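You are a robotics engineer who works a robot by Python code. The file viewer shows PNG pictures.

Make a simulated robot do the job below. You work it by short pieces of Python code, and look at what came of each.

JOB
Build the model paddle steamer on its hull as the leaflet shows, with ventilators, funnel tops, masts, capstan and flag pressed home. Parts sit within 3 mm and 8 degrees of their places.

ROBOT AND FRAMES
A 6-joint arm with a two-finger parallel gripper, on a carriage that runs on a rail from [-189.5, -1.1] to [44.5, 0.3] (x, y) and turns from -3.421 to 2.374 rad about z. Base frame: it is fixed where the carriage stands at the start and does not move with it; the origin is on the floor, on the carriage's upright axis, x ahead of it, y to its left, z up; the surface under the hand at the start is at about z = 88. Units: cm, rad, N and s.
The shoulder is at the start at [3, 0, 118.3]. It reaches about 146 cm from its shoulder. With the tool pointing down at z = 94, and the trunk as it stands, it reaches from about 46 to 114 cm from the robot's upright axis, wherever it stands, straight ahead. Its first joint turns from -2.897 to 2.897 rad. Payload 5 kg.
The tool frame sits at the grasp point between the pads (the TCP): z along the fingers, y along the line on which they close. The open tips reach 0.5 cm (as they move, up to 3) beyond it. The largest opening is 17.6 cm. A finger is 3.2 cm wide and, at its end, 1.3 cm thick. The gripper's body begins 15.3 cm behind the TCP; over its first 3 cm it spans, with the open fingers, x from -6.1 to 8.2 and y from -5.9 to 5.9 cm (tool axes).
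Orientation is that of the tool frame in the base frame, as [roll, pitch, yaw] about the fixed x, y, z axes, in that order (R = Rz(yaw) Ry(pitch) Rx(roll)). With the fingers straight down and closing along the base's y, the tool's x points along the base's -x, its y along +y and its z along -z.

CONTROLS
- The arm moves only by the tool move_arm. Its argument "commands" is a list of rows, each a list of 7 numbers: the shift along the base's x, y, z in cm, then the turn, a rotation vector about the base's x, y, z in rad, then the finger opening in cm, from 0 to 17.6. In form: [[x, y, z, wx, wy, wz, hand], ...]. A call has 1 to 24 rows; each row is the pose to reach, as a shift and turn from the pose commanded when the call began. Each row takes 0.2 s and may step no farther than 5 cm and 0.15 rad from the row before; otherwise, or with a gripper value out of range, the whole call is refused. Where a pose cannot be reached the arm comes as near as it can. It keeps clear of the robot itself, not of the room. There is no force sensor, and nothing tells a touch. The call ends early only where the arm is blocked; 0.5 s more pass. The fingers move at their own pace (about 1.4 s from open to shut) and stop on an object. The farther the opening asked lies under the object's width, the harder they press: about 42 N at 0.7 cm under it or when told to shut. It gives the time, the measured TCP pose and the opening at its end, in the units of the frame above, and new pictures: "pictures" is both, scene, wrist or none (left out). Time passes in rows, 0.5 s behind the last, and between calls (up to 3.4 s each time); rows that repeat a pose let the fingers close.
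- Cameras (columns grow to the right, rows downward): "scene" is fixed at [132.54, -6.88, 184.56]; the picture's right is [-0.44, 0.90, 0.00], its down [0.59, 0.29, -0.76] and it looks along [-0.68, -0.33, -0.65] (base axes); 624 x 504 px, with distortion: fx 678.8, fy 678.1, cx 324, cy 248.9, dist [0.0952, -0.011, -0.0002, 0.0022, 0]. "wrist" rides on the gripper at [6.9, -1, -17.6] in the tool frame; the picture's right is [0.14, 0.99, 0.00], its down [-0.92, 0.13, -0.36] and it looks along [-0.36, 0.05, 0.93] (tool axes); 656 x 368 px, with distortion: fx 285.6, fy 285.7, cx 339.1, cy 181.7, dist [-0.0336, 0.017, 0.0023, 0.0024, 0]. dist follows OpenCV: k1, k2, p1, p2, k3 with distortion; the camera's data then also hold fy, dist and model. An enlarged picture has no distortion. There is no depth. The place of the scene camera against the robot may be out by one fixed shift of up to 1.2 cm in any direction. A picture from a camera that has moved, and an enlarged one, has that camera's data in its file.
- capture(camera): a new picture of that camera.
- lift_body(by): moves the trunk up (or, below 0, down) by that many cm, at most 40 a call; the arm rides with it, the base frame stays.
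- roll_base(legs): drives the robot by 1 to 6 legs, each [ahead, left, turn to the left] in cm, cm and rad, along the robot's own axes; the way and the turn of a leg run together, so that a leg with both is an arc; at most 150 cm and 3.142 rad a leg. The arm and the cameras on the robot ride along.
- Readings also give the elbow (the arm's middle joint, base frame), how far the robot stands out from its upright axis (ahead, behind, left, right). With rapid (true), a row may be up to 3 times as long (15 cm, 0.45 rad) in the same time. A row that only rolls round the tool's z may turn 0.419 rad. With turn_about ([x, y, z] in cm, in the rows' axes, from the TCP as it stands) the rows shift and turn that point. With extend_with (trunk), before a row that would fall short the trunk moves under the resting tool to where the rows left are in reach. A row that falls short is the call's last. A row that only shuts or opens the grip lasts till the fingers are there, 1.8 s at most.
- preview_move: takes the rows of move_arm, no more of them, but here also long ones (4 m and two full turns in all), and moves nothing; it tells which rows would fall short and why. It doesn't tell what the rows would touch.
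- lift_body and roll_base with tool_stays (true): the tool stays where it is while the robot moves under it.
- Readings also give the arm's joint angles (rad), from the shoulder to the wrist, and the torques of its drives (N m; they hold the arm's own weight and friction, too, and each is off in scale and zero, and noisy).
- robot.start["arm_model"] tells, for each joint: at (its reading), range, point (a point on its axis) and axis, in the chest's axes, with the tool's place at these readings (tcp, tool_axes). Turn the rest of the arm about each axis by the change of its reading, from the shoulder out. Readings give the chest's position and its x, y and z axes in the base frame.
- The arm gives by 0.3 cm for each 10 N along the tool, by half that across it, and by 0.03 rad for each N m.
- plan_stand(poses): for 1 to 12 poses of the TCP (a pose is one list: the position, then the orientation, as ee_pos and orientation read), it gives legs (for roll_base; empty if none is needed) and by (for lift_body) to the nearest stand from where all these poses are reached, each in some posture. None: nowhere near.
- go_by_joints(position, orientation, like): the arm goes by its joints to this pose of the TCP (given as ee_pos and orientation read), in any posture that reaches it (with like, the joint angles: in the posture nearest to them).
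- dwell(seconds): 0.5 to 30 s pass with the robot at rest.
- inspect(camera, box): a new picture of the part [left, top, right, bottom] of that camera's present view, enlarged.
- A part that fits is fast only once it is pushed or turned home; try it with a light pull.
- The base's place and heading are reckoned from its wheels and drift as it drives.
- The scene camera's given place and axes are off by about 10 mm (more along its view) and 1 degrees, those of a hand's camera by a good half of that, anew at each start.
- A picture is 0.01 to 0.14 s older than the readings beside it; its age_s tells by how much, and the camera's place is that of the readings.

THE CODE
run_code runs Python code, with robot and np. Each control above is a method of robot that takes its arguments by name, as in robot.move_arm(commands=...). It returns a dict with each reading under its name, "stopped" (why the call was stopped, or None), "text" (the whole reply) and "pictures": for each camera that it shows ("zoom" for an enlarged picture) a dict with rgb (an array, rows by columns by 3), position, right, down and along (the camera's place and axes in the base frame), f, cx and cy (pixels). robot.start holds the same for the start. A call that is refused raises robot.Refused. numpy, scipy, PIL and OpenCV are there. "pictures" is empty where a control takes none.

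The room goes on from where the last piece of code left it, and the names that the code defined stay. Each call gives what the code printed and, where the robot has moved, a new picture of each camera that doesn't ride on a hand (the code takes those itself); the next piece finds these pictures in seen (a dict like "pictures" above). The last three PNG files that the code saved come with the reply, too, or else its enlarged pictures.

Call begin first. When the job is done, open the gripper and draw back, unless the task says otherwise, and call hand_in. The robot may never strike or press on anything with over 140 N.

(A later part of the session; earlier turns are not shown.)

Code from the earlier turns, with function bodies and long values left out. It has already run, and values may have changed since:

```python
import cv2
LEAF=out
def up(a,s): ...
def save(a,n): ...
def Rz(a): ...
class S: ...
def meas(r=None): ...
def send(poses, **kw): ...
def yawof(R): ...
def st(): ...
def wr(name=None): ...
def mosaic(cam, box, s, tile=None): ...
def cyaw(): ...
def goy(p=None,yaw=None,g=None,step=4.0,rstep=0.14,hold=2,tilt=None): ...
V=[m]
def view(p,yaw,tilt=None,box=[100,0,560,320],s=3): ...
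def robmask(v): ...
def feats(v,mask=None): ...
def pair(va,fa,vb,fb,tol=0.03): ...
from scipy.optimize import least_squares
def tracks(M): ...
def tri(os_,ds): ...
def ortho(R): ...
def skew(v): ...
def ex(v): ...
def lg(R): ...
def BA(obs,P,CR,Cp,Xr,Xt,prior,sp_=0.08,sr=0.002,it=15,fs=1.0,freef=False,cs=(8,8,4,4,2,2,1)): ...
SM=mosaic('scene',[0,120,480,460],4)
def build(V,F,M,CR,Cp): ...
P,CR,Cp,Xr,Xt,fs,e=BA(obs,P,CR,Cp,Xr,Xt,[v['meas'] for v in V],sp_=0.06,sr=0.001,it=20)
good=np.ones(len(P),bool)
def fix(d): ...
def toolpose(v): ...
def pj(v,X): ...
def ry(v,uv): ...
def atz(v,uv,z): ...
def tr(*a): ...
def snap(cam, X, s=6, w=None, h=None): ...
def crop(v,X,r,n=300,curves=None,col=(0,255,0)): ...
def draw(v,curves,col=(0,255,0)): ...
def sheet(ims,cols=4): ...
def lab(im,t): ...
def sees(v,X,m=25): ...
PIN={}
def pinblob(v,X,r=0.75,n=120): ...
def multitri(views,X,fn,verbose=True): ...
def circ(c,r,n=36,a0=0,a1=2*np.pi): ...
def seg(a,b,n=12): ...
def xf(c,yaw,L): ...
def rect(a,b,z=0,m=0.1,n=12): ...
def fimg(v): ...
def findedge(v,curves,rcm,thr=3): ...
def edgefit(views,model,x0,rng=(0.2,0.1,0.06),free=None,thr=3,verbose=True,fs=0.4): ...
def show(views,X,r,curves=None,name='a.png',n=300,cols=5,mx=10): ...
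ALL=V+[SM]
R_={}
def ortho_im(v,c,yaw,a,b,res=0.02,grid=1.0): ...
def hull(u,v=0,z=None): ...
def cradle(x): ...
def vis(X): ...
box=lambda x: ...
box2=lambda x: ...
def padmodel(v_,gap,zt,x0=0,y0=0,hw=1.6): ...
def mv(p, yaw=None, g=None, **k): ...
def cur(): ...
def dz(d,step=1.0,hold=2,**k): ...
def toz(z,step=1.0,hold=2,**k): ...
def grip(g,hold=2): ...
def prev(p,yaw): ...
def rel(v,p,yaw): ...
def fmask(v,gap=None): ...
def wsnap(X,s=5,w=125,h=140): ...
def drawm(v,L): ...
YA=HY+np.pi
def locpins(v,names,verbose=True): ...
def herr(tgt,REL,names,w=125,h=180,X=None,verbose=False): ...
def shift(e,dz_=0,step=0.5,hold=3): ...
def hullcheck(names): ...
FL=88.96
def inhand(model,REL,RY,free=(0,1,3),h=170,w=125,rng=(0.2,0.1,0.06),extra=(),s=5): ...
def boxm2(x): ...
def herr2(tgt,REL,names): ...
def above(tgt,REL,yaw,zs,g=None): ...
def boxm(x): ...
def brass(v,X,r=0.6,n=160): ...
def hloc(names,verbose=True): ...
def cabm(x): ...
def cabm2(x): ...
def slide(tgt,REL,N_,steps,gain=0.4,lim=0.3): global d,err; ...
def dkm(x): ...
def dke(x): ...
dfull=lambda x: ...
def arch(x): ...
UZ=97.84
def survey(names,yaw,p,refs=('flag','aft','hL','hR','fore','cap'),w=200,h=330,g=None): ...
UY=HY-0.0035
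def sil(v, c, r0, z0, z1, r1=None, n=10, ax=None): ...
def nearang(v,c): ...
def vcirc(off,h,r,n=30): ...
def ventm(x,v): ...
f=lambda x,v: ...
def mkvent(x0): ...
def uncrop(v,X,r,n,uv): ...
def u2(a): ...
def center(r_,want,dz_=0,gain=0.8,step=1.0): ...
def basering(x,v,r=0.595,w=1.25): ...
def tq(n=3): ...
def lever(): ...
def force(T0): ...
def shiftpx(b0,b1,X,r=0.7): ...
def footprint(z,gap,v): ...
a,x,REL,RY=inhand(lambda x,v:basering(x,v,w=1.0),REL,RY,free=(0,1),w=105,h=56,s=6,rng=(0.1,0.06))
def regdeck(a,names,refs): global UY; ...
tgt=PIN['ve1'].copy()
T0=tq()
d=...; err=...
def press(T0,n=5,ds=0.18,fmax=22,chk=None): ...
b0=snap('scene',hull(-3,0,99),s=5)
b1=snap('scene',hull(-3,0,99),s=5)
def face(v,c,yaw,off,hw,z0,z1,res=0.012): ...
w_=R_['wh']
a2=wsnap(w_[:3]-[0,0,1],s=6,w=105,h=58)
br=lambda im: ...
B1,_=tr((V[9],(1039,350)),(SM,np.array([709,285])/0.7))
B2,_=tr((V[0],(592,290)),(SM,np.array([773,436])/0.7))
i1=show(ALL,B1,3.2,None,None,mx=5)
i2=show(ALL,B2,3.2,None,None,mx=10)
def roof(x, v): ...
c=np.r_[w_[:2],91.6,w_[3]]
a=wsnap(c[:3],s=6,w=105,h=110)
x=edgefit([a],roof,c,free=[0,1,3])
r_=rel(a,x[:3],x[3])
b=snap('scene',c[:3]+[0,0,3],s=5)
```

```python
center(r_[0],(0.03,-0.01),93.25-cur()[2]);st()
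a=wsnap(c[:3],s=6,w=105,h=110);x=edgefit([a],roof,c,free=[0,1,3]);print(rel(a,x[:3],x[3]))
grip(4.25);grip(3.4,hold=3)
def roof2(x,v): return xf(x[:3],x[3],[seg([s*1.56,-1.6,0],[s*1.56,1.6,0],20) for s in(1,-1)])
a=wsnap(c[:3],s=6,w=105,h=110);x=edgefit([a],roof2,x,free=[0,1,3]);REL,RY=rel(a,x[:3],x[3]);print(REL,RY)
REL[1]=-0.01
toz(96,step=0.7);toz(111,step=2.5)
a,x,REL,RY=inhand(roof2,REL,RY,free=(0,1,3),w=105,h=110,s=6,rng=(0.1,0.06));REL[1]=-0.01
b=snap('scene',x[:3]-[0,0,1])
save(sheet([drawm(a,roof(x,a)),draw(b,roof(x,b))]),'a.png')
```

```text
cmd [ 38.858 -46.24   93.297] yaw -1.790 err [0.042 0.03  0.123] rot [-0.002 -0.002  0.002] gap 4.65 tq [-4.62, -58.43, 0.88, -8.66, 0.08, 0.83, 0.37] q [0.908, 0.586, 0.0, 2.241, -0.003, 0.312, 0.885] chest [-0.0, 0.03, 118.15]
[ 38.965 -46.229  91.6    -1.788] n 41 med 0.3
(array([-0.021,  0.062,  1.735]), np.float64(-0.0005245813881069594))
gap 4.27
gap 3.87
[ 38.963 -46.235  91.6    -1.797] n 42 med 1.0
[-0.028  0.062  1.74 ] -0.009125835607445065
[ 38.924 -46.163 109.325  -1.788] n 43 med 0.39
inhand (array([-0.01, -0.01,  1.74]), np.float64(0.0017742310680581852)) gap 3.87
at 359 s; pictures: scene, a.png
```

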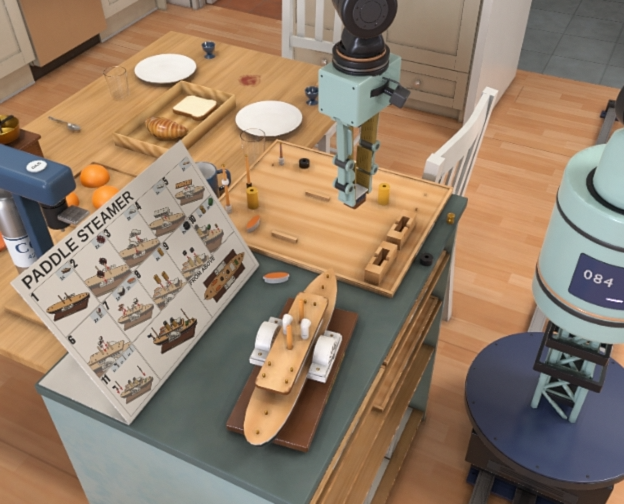

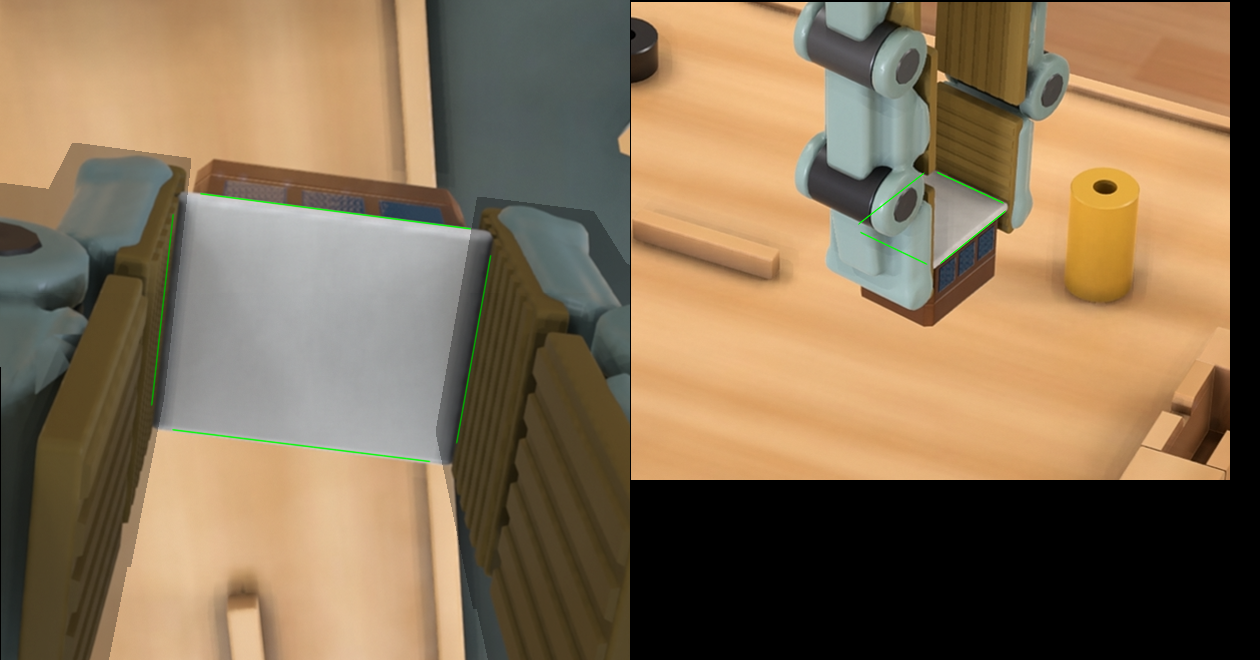

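```python
RELt=REL.copy();REL=REL+[0,0,91.6-FL];RY=0.0
tgt=(PIN['w1']+PIN['w2'])/2;tgt[2]=UZ
above(tgt,REL,UY+np.pi,4.0)
N_=['hL','hR']
def seat(tgt,REL,N_,hs=(1.2,0.85,0.5,0.25,0.0),fmax=6):
    global err,d,T0
    err,d=herr2(tgt,REL,N_);T0=None
    for h in hs:
        assert np.abs(err[:2]).max()<0.3
        dd=(cur()[2]-REL[2]-tgt[2])-h
        shift(err*0.5,-dd,step=max(0.15,dd/4));err,d=herr2(tgt,REL,N_)
        if h>0.8 or T0 is None: T0=tq()
        else:
            F_=force(T0);print('h',h,'F %.1f'%F_)
            if F_>fmax: print('CONTACT');break
seat(tgt,REL,N_)
a,x,_,_=inhand(roof2,RELt,RY,free=(0,1,3),w=105,h=110,s=6,rng=(0.1,0.06))
b=snap('scene',tgt+[0,0,1.5])
save(sheet([drawm(a,roof(x,a)),crop(b,tgt+[0,0,1.5],4,660)]),'a.png')
```

```text
hL [ 0.055 -0.083]   hR [ 0.066 -0.152] err [-0.092  0.113  4.045] dyaw -0.0026 z-cmd 0.090 gap 3.87 tq -60.91 [-15.67, 0.11, 0.6, 0.37]
   hL [0.023 0.013]   hR [ 0.035 -0.043] err [ 0.098 -0.073  1.215] dyaw -0.0026 z-cmd 0.030 gap 3.87 tq -62.93 [-16.15, 0.19, 0.47, 0.48]
   hL [-0.016 -0.014]   hR [-0.004 -0.085] err [0.032 0.045 0.855] dyaw -0.0026 z-cmd 0.010 gap 3.87 tq -63.96 [-15.03, 0.1, 0.44, 0.4]
   hL [ 0.059 -0.031]   hR [ 0.068 -0.092] err [-0.069 -0.019  0.525] dyaw -0.0026 z-cmd 0.050 gap 3.87 tq -63.52 [-15.34, 0.17, 0.55, 0.41]
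h 0.5 F -0.6
   hL [0.091 0.006]   hR [ 0.1   -0.065] err [-0.059 -0.022  0.295] dyaw -0.0026 z-cmd 0.090 gap 3.87 tq -63.99 [-15.8, 0.06, 0.49, 0.37]
h 0.25 F -1.1
   hL [-0.014 -0.041]   hR [-0.002 -0.1  ] err [0.019 0.01  0.04 ] dyaw -0.0026 z-cmd 0.080 gap 3.87 tq -65.69 [-13.13, 0.12, 0.58, 0.19]
h 0.0 F -2.2
[ 58.235 -45.846 100.52    0.144] n 43 med 0.29
inhand (array([-0.011, -0.01 ,  1.74 ]), np.float64(-0.00015569468643139572)) gap 3.87
at 375 s; pictures: scene, a.png
```

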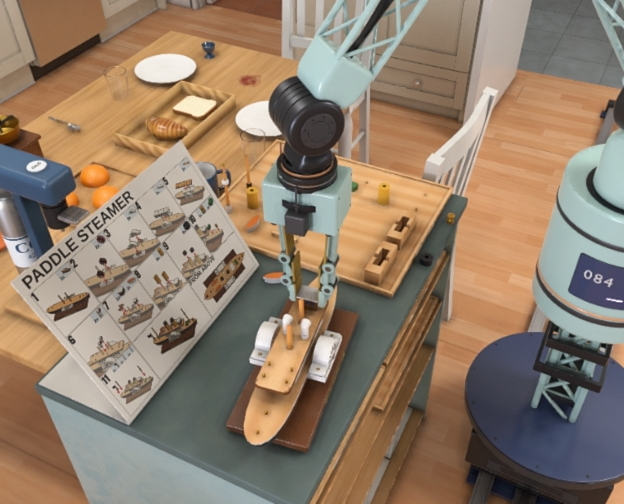

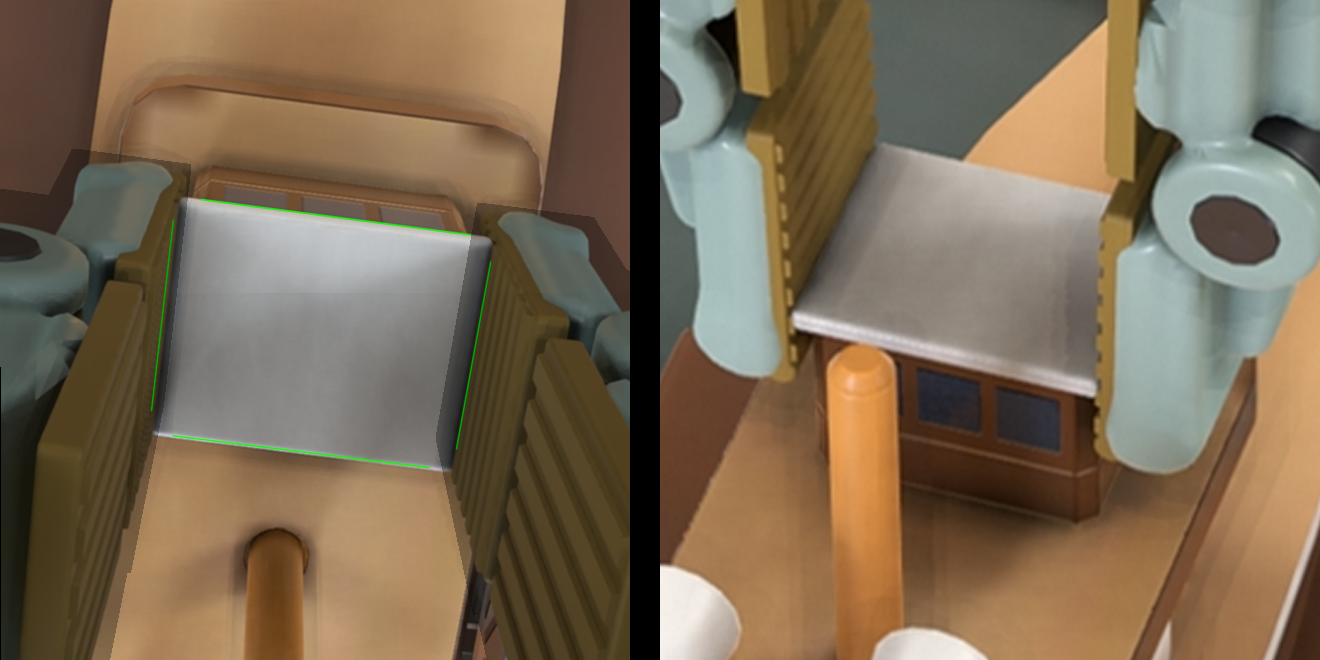

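```python
dz(-0.22,hold=2);print(force(T0));dz(0.15,hold=1)
grip(4.7);toz(106,step=1);toz(111,step=3)
a=wsnap(hull(3,0,99),s=5,w=125,h=200);b=snap('scene',tgt+[0,0,1.5])
d=locpins(a,['hL','hR','fore']);a['o']=a['o']-d
x=edgefit([a,b],roof,[*tgt[:2],UZ+2.64,UY]);print(tgt,UY)
save(sheet([drawm(a,roof(x,a)),crop(b,tgt+[0,0,1.5],4,660)]),'a.png')
def lens(x,L=None):
    t=np.linspace(-0.95,0.95,30);w=x[5]*(1-np.abs(t)**x[6])
    return xf(x[:3],x[3],[np.c_[t*x[4],s*w,0*t] for s in(1,-1)])
e1=atz(V[9],[[1058,292],[1027,410]],90.4);e2=atz(V[0],[[635,266],[549,313]],89.5)
def yaw2(e): d=e[0]-e[1];return np.arctan2(d[1],d[0])
Bo1=edgefit(vis(B1),lens,[*e1.mean(0),yaw2(e1),2.6,0.85,2.3],rng=(0.15,0.08,0.05))
Bo2=edgefit(vis(B2),lens,[*e2.mean(0),yaw2(e2),2.6,0.85,2.3],rng=(0.15,0.08,0.05))
i1=show(ALL,B1,3.2,lens(Bo1),None,mx=5);i2=show(ALL,B2,3.2,lens(Bo2),None,mx=5)
save(sheet([i1,i2],1),'b.png')
```

```text
2.9754855262554414
gap 4.72
  hL [0.004 0.013]
  hR [ 0.018 -0.017]
[ 58.274 -45.835 100.474  -2.995] n 90 med 0.25
[ 58.223 -45.784  97.84 ] -2.9944455181146483
[ 35.663 -71.418  90.357   0.006   2.592   0.835   2.868] n 675 med 0.25
[ 47.29  -59.18   89.493   2.16    2.625   0.851   2.862] n 1047 med 0.25
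at 381 s; pictures: scene, a.png, b.png
```

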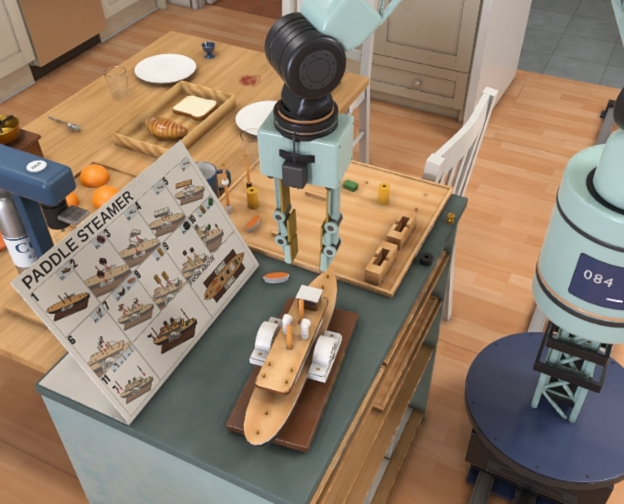

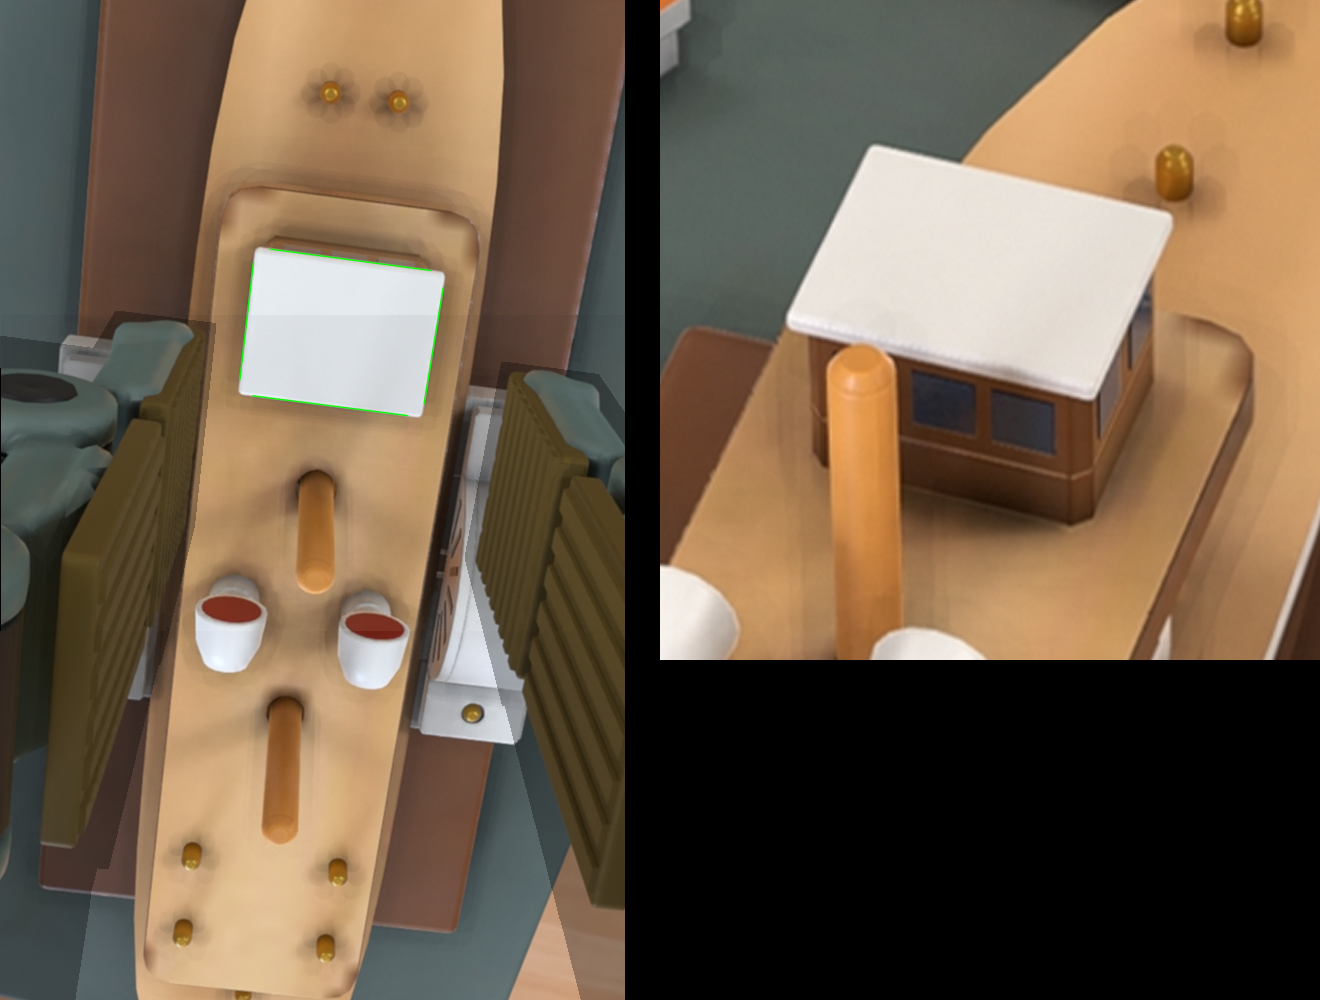

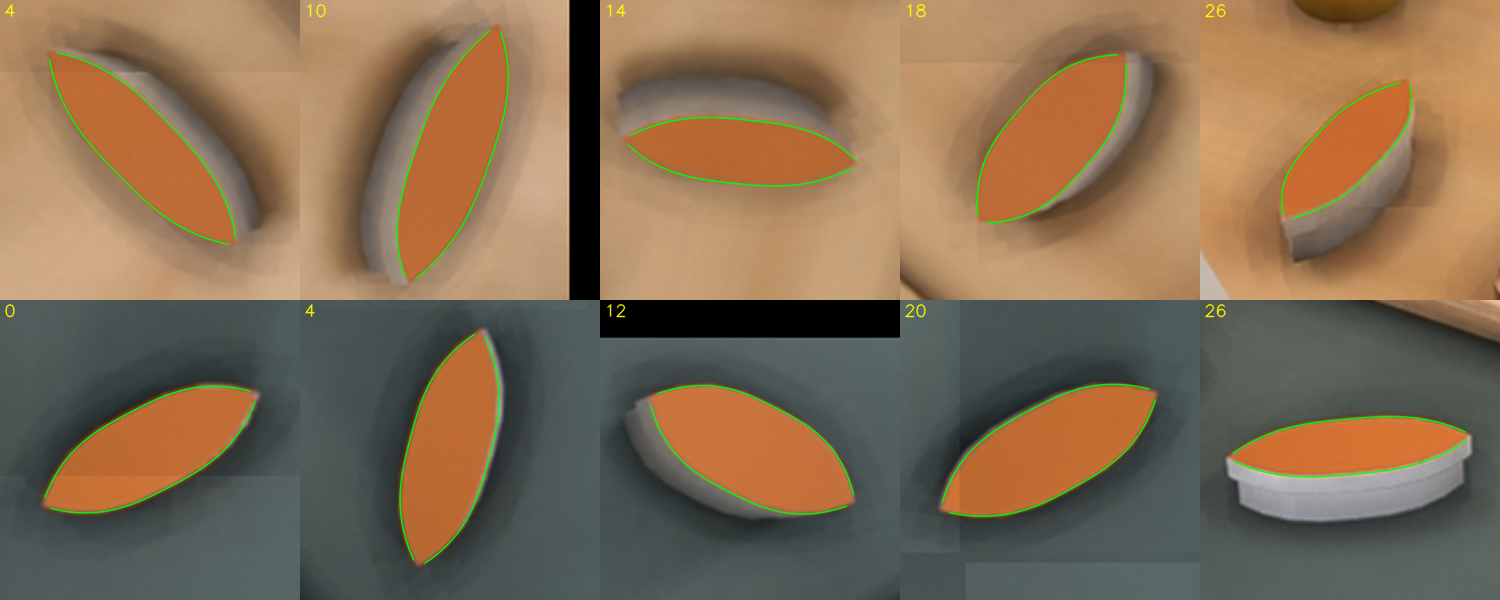

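```python
Pg=P[good];lf=Pg[(Pg[:,0]>42)&(Pg[:,1]<-66)&(Pg[:,2]>89)]
A_=np.c_[lf[:,0],lf[:,2],np.ones(len(lf))];co=least_squares(lambda k:A_@k-lf[:,1],[0,-1,20],loss='cauchy',f_scale=0.05).x;print(co)
def onleaf(uv):
    d=ry(SM,np.array(uv)/0.7)[0];n=np.array([co[0],-1,co[1]]);t=-(n@SM['o']+co[2])/(n@d);return SM['o']+t*d
LC=np.array([onleaf(u) for u in [(510,58),(726,405),(372,848),(45,455)]]);print(LC)
lens2=lambda x:lens([*x[:4],2.6,0.84,2.865])
c=Bo1[:4].copy()
mv([c[0],c[1],111],c[3],g=2.6);toz(96,step=2.5,hold=3);st()
a=wsnap(c[:3],s=6,w=105,h=110);x=edgefit([a],lens2,c,free=[0,1,3]);r_=rel(a,x[:3],x[3]);print(r_)
b=snap('scene',c[:3]+[0,0,8],s=3)
save(sheet([drawm(a,lens2(x)),b['rgb']]),'a.png')
```

```text
[  0.004  -0.577 -13.339]
[[ 45.316 -79.193 114.492]
 [ 45.353 -64.298  88.675]
 [ 87.336 -63.939  88.373]
 [ 87.456 -79.027 114.527]]
cmd [ 35.613 -71.485  96.047] yaw 0.006 err [0.137 0.085 0.073] rot [0.003 0.002 0.002] gap 2.57 tq [-4.25, -70.61, 1.47, -15.01, 0.2, 0.48, 0.14] q [1.141, 0.726, 0.0, 1.761, 0.0, 0.658, -1.152] chest [-0.0, 0.04, 118.15]
[ 35.682 -71.35   90.357   0.004] n 60 med 0.41
(array([0.012, 0.045, 5.703]), np.float64(-0.003223431139306232))
at 385 s; pictures: scene, a.png
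```

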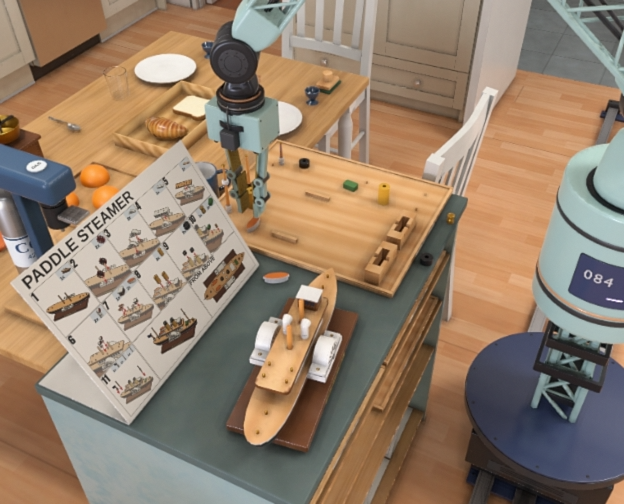

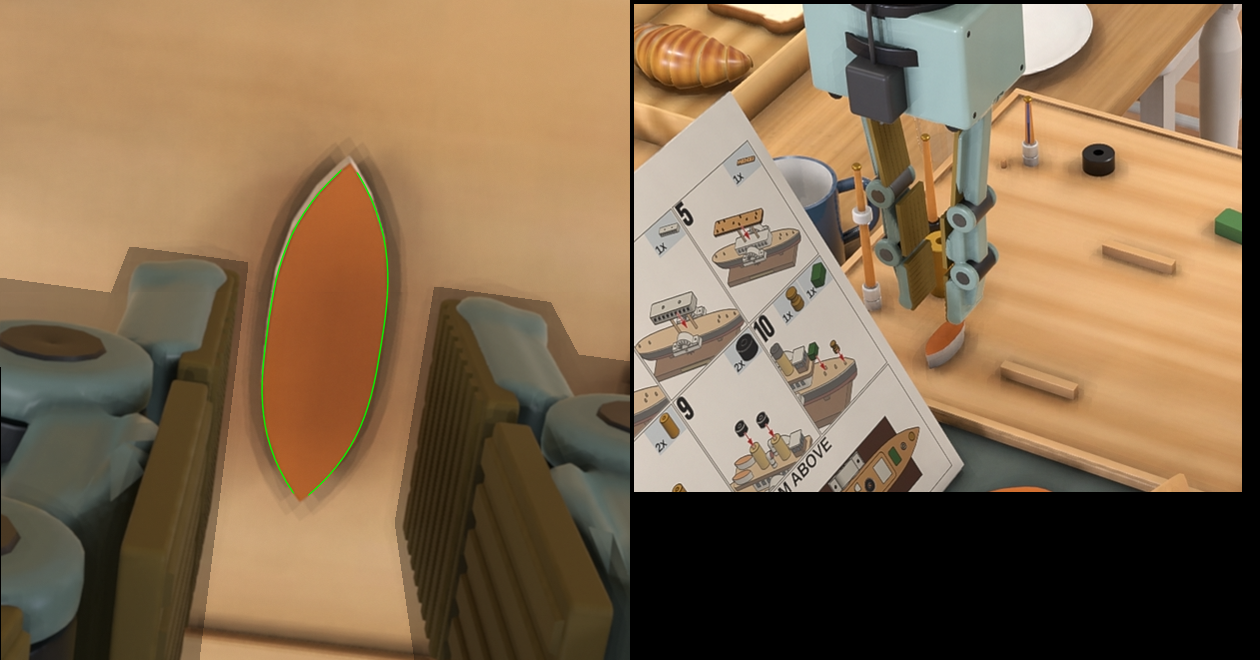

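```python
center(r_[0],(0.0,-0.01),92.1-cur()[2])
grip(2.0);grip(1.2,hold=3)
def lens3(x): # the ends only, which the fingers leave free
    L=lens2(x);return [l[:12] for l in L]+[l[-12:] for l in L]
a=wsnap(c[:3],s=6,w=105,h=110);x=edgefit([a],lens3,x,free=[0,1,3]);RELt,RY=rel(a,x[:3],x[3]);print(RELt,RY)
toz(95,step=0.7);toz(111,step=2.5)
a,x,RELt,RY=inhand(lens3,RELt,RY,free=(0,1,3),w=105,h=110,s=6,rng=(0.1,0.06))
b=snap('scene',x[:3]-[0,0,1])
save(sheet([drawm(a,lens3(x)),crop(b,x[:3],4,660,lens3(x))]),'a.png')
```

```text
gap 1.96
gap 1.67
[ 35.702 -71.354  90.357   0.004] n 27 med 0.28
[-0.049 -0.002  1.723] -0.003771626556583474
[ 35.715 -71.414 109.277   0.003] n 25 med 0.13
inhand (array([-0.048, -0.003,  1.723]), np.float64(-0.004229692357730297)) gap 1.67
at 393 s; pictures: scene, a.png
```

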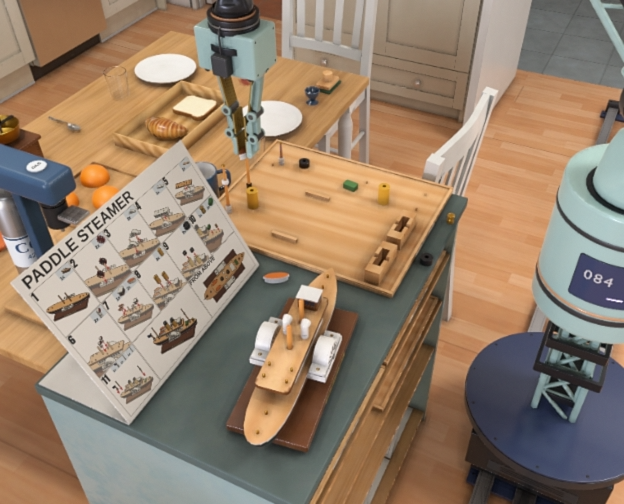

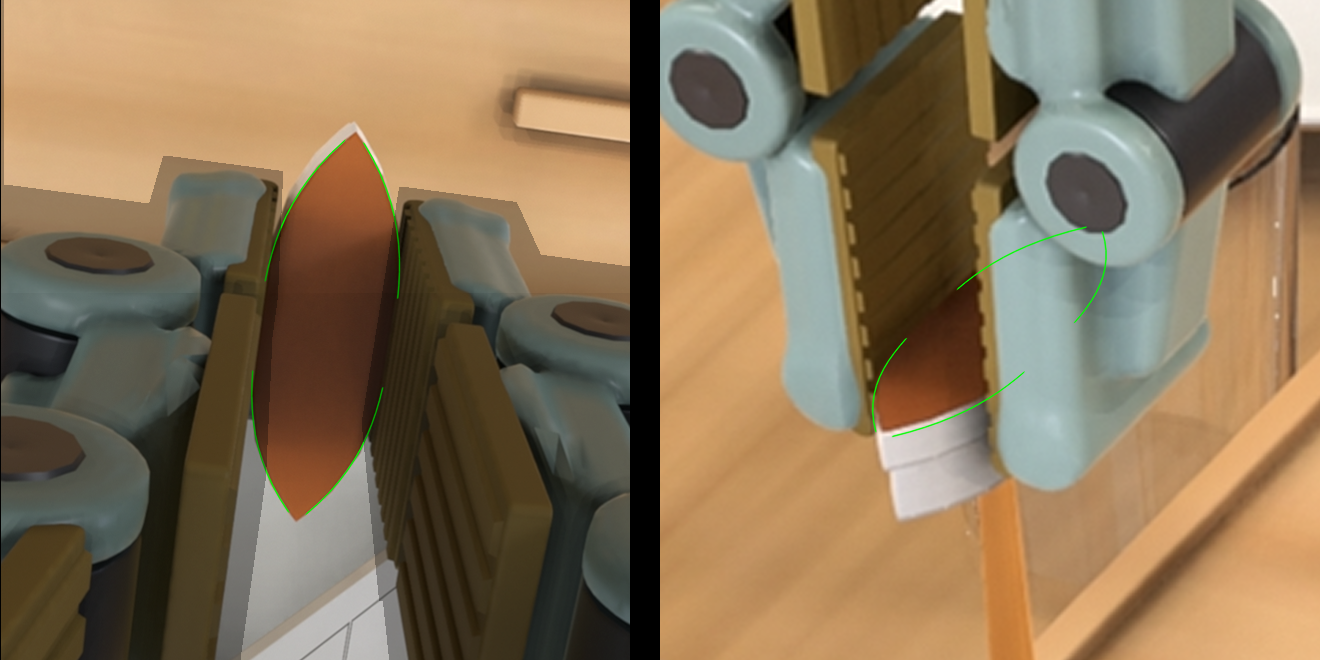

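```python
REL=RELt+[0,0,1.4]
mv([36,-55,111])
tgt=(PIN['bo2']+PIN['bo4'])/2;tgt[2]=UZ
above(tgt,REL,UY+np.pi-RY,7.0)
a=wsnap(tgt,s=5,w=200,h=200);im0=a['rgb']
for n in ('bo1','bo2','bo3','bo4'): print(n,sees(a,PIN[n],12) and locpins(a,[n],False))
err,d=herr2(tgt,REL,['bLa*','bLf*'])
N_=['bLa*']
seat(tgt,REL,N_)
a,x,_,_=inhand(lens3,RELt,RY,free=(0,1,3),w=105,h=110,s=6,rng=(0.1,0.06))
b=snap('scene',tgt+[0,0,1.5])
save(sheet([drawm(a,lens3(x)),crop(b,tgt+[0,0,1],4,660)]),'a.png')
```

```text
bo1 False
bo2 nan
bo3 [0.018 0.033 0.   ]
bo4 [0.024 0.042 0.   ]
   bLa* [-0.017  0.058]   bLf* [0.012 0.059] err [ 0.066 -0.101  7.049] dyaw -0.0028 z-cmd 0.097 gap 1.67 tq -72.76 [-18.5, 0.09, 0.57, 0.39]
   bLa* [-0.017  0.057] err [ 0.08  -0.099  7.049] dyaw -0.0028 z-cmd 0.097 gap 1.67 tq -72.76 [-18.5, 0.09, 0.57, 0.39]
   bLa* [ 0.064 -0.007] err [-0.007  0.041  1.214] dyaw -0.0028 z-cmd 0.027 gap 1.67 tq -75.08 [-17.01, 0.12, 0.58, 0.41]
   bLa* [-0.028  0.002] err [0.003 0.029 0.894] dyaw -0.0028 z-cmd 0.087 gap 1.67 tq -74.6 [-17.26, 0.33, 0.25, 0.25]
   bLa* [-0.032 -0.016] err [0.006 0.025 0.549] dyaw -0.0028 z-cmd 0.097 gap 1.67 tq -73.19 [-16.81, 0.24, 0.52, 0.4]
h 0.5 F 1.3
   bLa* [-0.006 -0.003] err [0.009 0.021 0.224] dyaw -0.0028 z-cmd -0.053 gap 1.67 tq -73.01 [-16.34, 0.23, 0.4, 0.02]
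h 0.25 F 0.9
   bLa* [-0.084  0.034] err [ 0.01   0.019 -0.006] dyaw -0.0028 z-cmd -0.013 gap 1.67 tq -74.69 [-17.4, 0.06, 0.72, 0.47]
h 0.0 F 0.4
[ 74.141 -45.265  99.234   0.144] n 27 med 0.31
inhand (array([-0.028,  0.01 ,  1.723]), np.float64(-0.004359024345483853)) gap 1.67
at 410 s; pictures: scene, a.png
```

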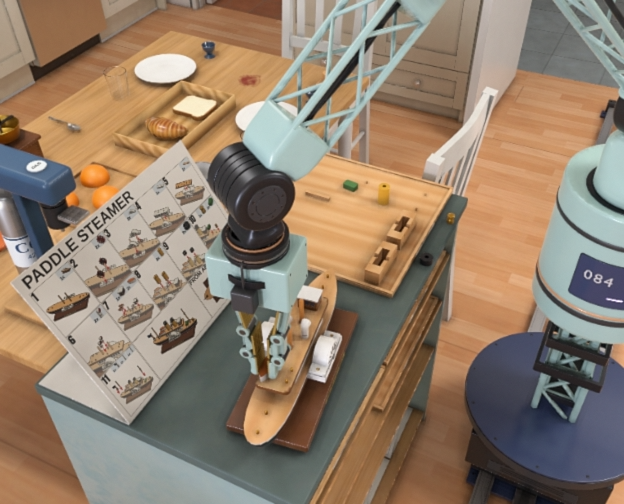

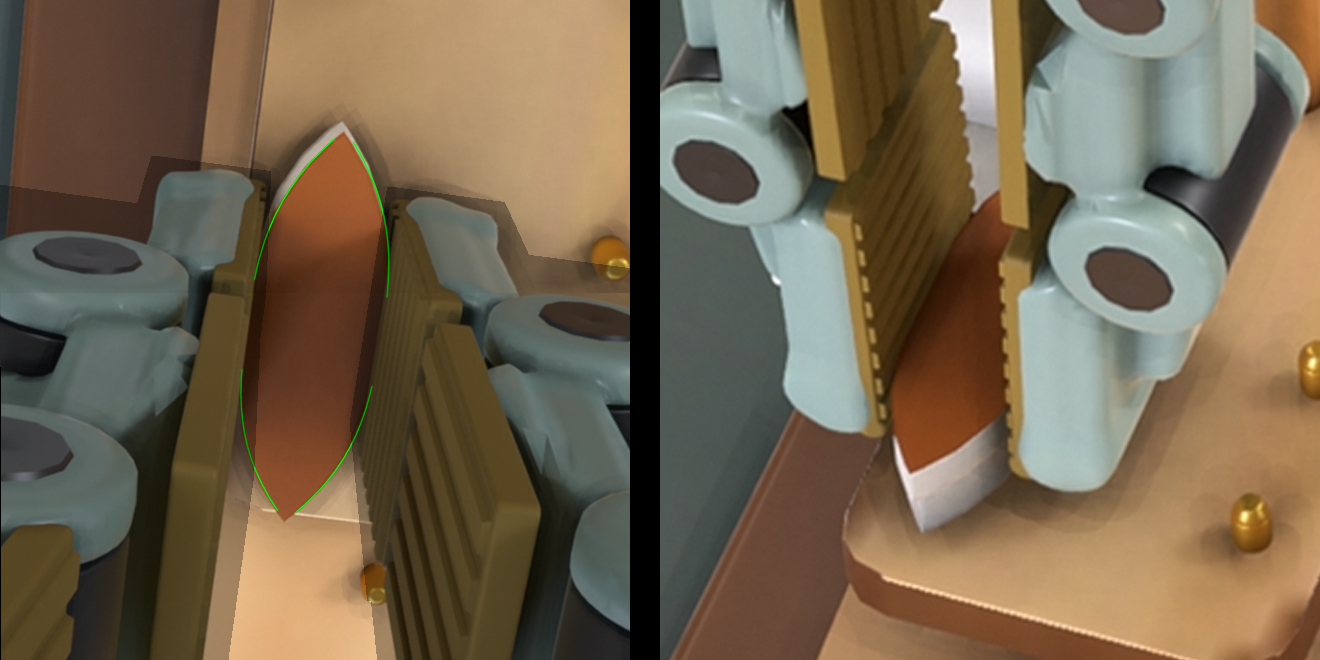

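```python
dz(-0.04);grip(2.4);toz(104,step=1);toz(111,step=3)
a=wsnap(tgt,s=5,w=200,h=200);b=snap('scene',tgt+[0,0,1.5])
d=locpins(a,['bo1','bo3','aft','flag']);a['o']=a['o']-d
x=edgefit([a,b],lens2,[*tgt[:2],UZ+1.4,UY]);print(tgt,UY)
print([locpins(b,[n],False) for n in('bo1','bo3')])
im0=crop(b,tgt+[0,0,1],4,660,lens2(x))
TZ=88.08
c=Bo2[:4].copy();c[3]-=np.pi
mv([c[0],c[1],111],c[3],g=2.6);toz(95,step=2.5,hold=3);st()
a=wsnap(c[:3],s=6,w=105,h=110);x=edgefit([a],lens2,c,free=[0,1,3]);r_=rel(a,x[:3],x[3]);print(r_)
b=snap('scene',c[:3]+[0,0,5],s=4)
save(sheet([im0,drawm(a,lens2(x)),b['rgb']]),'a.png')
```

```text
gap 2.36
  bo3 [-0.03   0.063]
  aft [-0.063  0.06 ]
  flag [-0.052  0.067]
[ 74.234 -45.305  99.279  -2.996] n 115 med 0.22
[ 74.238 -45.329  97.84 ] -2.9944455181146483
[array([ 0.027, -0.01 ,  0.   ]), array([ 0.023, -0.022,  0.   ])]
cmd [ 47.24  -59.247  95.047] yaw -0.981 err [ 0.08   0.017 -0.057] rot [-0.  0. -0.] gap 2.58 tq [-5.47, -67.97, 2.1, -12.33, 0.01, 0.56, 0.4] q [0.927, 0.691, 0.0, 1.883, 0.0, 0.569, 0.054] chest [-0.0, 0.04, 118.15]
[ 47.156 -59.14   89.493  -0.978] n 54 med 0.51
(array([ 0.137, -0.085,  5.503]), np.float64(0.003541704902780385))
at 419 s; pictures: scene, a.png
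```

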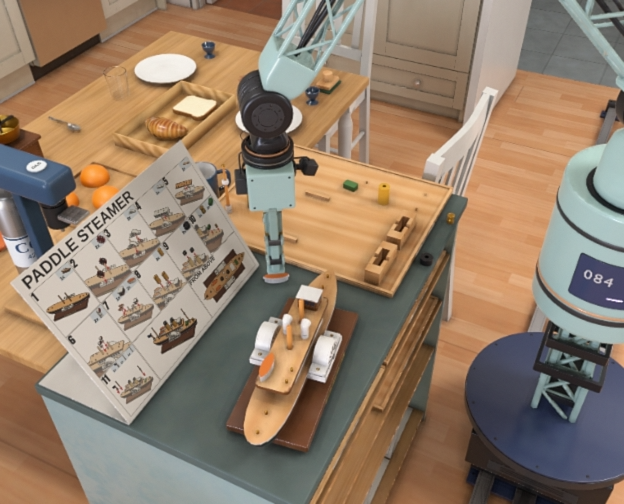

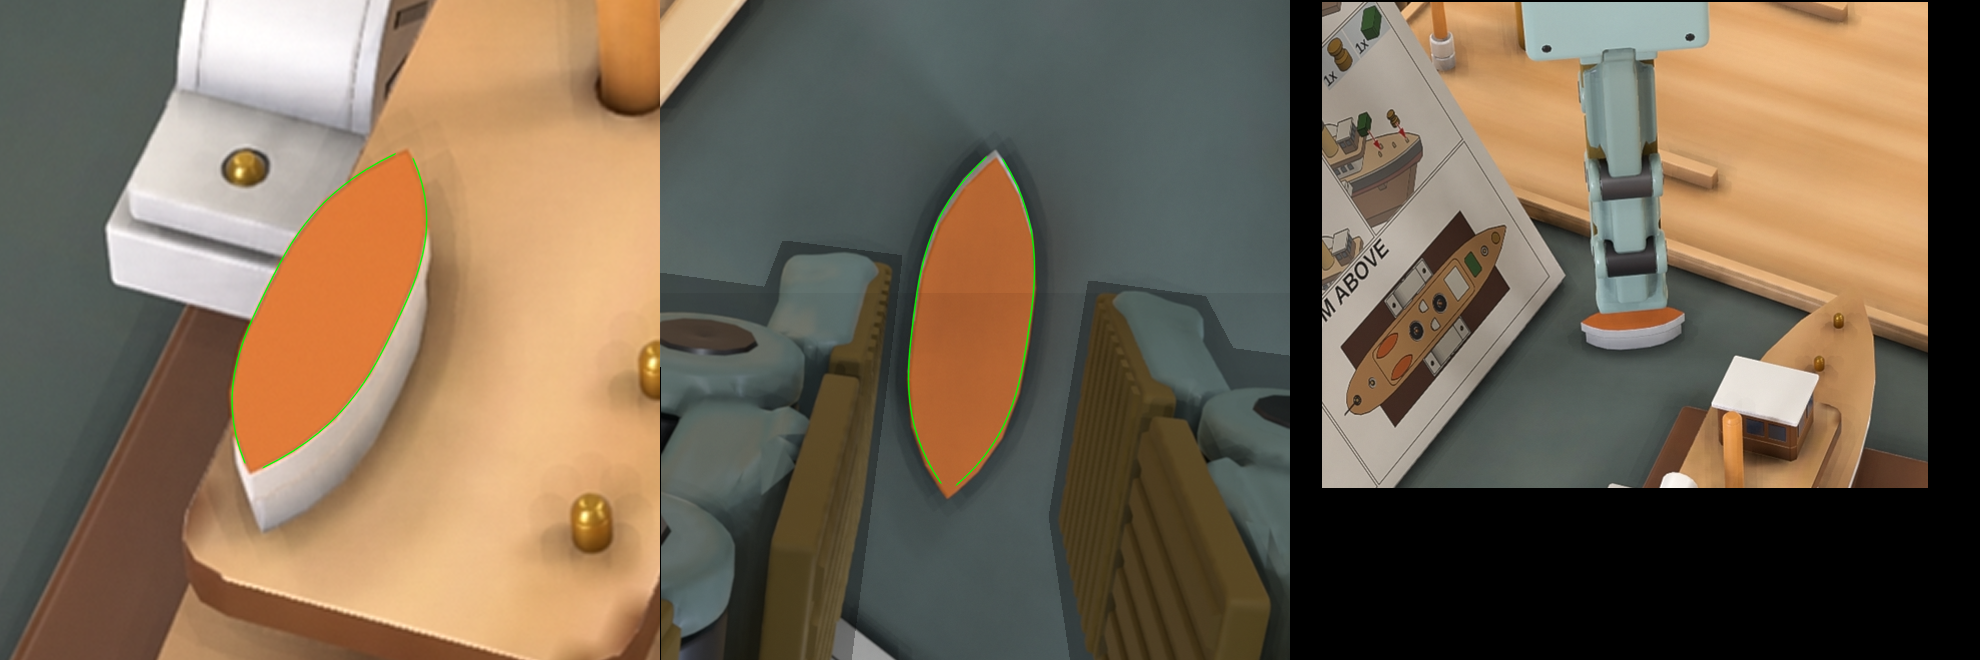

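```python
def orange(v):
    im=v['rgb'].astype(np.float32);o=np.clip((im[...,0]-im[...,2])/(im[...,0]+15)*300,0,255)
    v['fi']=cv2.GaussianBlur(np.dstack([o,o*0,o*0]),(0,0),0.8);return v
orange(a);x=edgefit([a],lens2,c,free=[0,1,3]);r_=rel(a,x[:3],x[3]);print(r_)
center(r_[0],(0.0,-0.01),TZ+3.14-cur()[2])
grip(2.0);grip(1.2,hold=3)
a=orange(wsnap(c[:3],s=6,w=105,h=110));x=edgefit([a],lens3,x,free=[0,1,3]);RELt,RY=rel(a,x[:3],x[3]);print(RELt,RY)
im0=drawm(a,lens3(x))
toz(94,step=0.7);toz(111,step=2.5)
a=orange(wsnap(cur()-[0,0,1.7],s=6,w=105,h=110));tp,tR=toolpose(a);x=edgefit([a],lens3,[*(tp+tR@RELt),yawof(tR)+RY],free=[0,1,3],rng=(0.1,0.06));print(rel(a,x[:3],x[3]))
b=snap('scene',x[:3]-[0,0,1])
save(sheet([im0,drawm(a,lens3(x)),crop(b,x[:3],4,660,lens3(x))]),'a.png')
```

```text
[ 47.238 -59.234  89.493  -0.98 ] n 63 med 0.89
(array([ 0.013, -0.068,  5.503]), np.float64(0.001201060430579659))
gap 2.02
gap 1.71
[ 47.227 -59.205  89.493  -0.977] n 28 med 0.24
[0.037 0.007 1.757] 0.006456437472190046
[ 47.337 -59.247 109.233  -0.982] n 28 med 0.25
(array([ 0.029, -0.004,  1.757]), np.float64(-0.00024106941526547132))
at 426 s; pictures: scene, a.png
```

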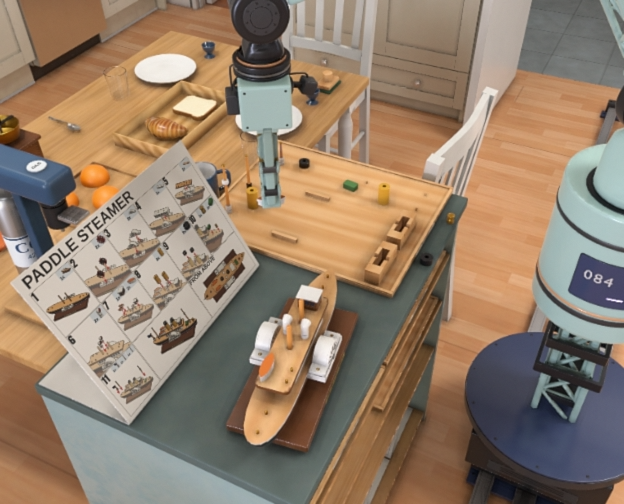

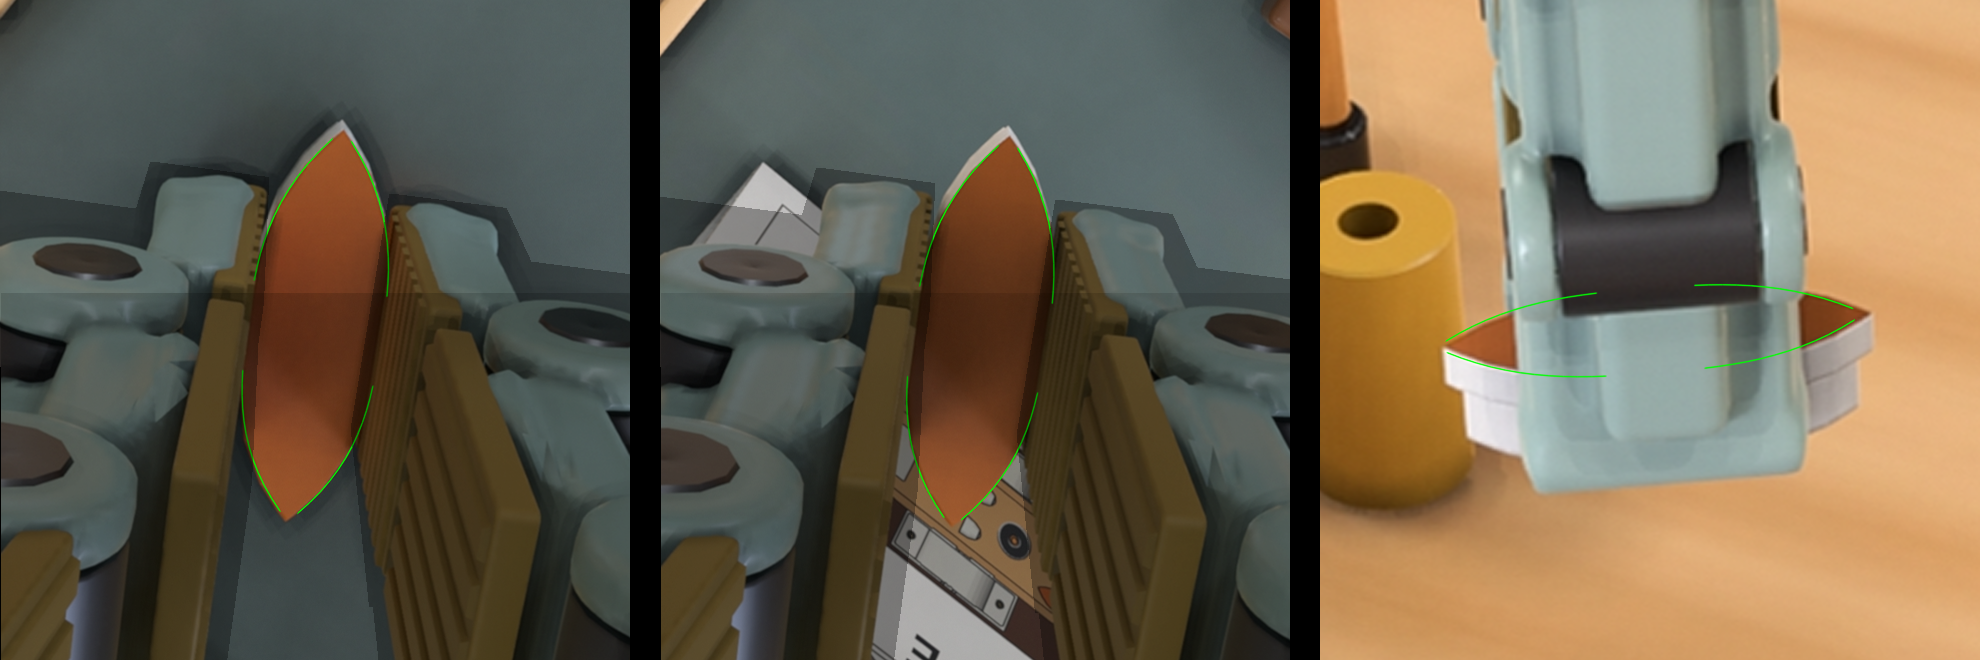

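```python
RELt=np.array([0.033,0.0,1.757]);RY=0.002;REL=RELt+[0,0,1.4]
mv([52,-52,111],-0.5)
tgt=(PIN['bo1']+PIN['bo3'])/2;tgt[2]=UZ
above(tgt,REL,UY+np.pi-RY,7.0)
a=wsnap(tgt,s=6,w=105,h=110);print(sees(a,PIN['bo3'],12) and locpins(a,['bo3'],False))
N_=['bRa*','bLa*']
seat(tgt,REL,N_)
a=wsnap(tgt,s=6,w=125,h=110)
b=snap('scene',tgt+[0,0,1.5])
save(sheet([a['rgb'],crop(b,tgt+[0,0,1],4,660)]),'a.png')
```

```text
[0.006 0.067 0.   ]
   bRa* [-0.02   0.061]   bLa* [-0.033  0.079] err [ 0.032 -0.073  7.027] dyaw 0.0014 z-cmd 0.053 gap 1.71 tq -69.61 [-18.8, 0.33, 0.54, 0.13]
   bRa* [ 0.002 -0.033]   bLa* [-0.012  0.007] err [0.027 0.064 1.247] dyaw 0.0014 z-cmd 0.093 gap 1.71 tq -70.28 [-16.46, 0.2, 0.6, 0.22]
   bRa* [-0.051 -0.025]   bLa* [-0.064  0.023] err [ 0.078 -0.024  0.882] dyaw 0.0014 z-cmd 0.063 gap 1.71 tq -72.45 [-16.82, 0.09, 0.38, 0.5]
   bRa* [-0.012 -0.003]   bLa* [-0.023  0.038] err [-0.037 -0.032  0.507] dyaw 0.0014 z-cmd 0.013 gap 1.71 tq -71.76 [-15.8, -0.15, 0.76, 0.42]
h 0.5 F 0.9
   bRa* [-0.015  0.002]   bLa* [-0.03  0.06] err [-0.037 -0.032  0.247] dyaw 0.0014 z-cmd -0.007 gap 1.71 tq -72.71 [-16.09, -0.11, 0.41, 0.22]
h 0.25 F -0.0
   bRa* [-0.025 -0.035]   bLa* [-0.042  0.024] err [0.013 0.102 0.002] dyaw 0.0014 z-cmd 0.003 gap 1.71 tq -72.31 [-16.07, 0.04, 0.55, 0.42]
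h 0.0 F 0.8
at 442 s; pictures: scene, a.png
```

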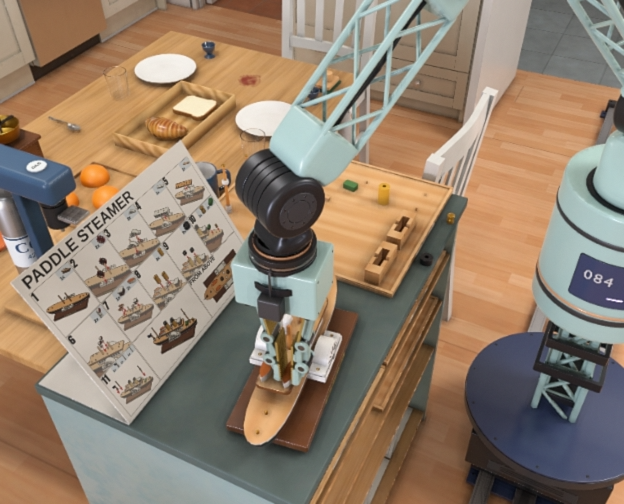

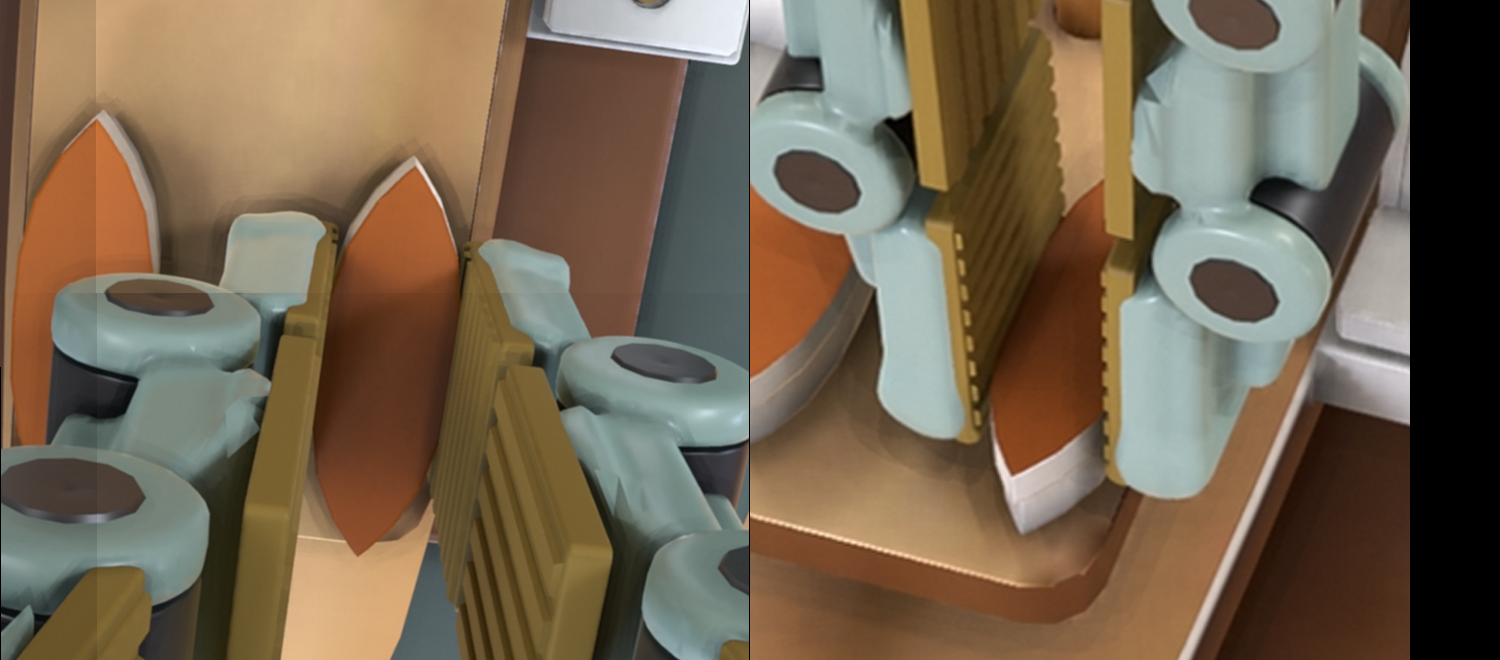

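```python
shift([0,0.04,0],-0.03);grip(2.3);toz(104,step=1);toz(111,step=3)
a=wsnap(tgt,s=5,w=200,h=200);b=snap('scene',tgt+[0,0,1.5])
d=locpins(a,['aft','flag']);a['o']=a['o']-d
x=edgefit([a,b],lens2,[*tgt[:2],UZ+1.4,UY]);print(tgt,UY)
im0=crop(b,hull(-8.5,0,99),4,660,lens2(x))
def fun(x): return [circ(x[:3],x[4],30),circ(x[:3],x[5],40)]
c=edgefit(vis(R_['f1'][:3]),fun,[*R_['f1'][:3],0,0.45,1.35],free=[0,1,2,4,5]);R_['F1']=c
R_['F2']=edgefit(vis(R_['f2'][:3]),fun,[*R_['f2'][:3],0,0.45,1.35],free=[0,1,2,4,5])
mv([c[0],c[1],111],YA,g=3.6);toz(99,step=2.5,hold=3);st()
a=wsnap(c[:3],s=6,w=105,h=58);x=edgefit([a],fun,c,free=[0,1,4,5]);r_=rel(a,x[:3],x[3]);print(r_)
save(sheet([im0,drawm(a,fun(x))]),'a.png')
```

```text
gap 2.28
code18:22: RuntimeWarning: invalid value encountered in cast
  if 'mask' in v: ok&=v['mask'][np.clip(U[:,1].astype(int),0,Hh-1),np.clip(U[:,0].astype(int),0,Ww-1)]>0
[ 73.823 -41.487  99.437  -2.995] n 61 med 0.19
[ 73.679 -41.562  97.84 ] -2.9944455181146483
[ 15.046 -49.302  93.445   0.      0.44    1.288] n 618 med 0.27
[ 29.457 -75.153  93.448   0.      0.436   1.276] n 554 med 0.26
cmd [ 14.996 -49.369  99.047] yaw 0.149 err [ 0.124  0.149 -0.117] rot [-0.001  0.005 -0.002] gap 3.54 tq [-5.24, -48.95, 1.27, -7.69, 0.22, 0.56, 0.44] q [1.328, 0.433, 0.0, 2.381, -0.009, 0.328, -1.468] chest [-0.0, 0.04, 118.15]
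[ 15.058 -49.359  93.445   0.      0.455   1.238] n 64 med 0.12
(array([ 0.011, -0.09 ,  5.52 ]), np.float64(-0.14659265358979345))
at 452 s; pictures: scene, a.png
```

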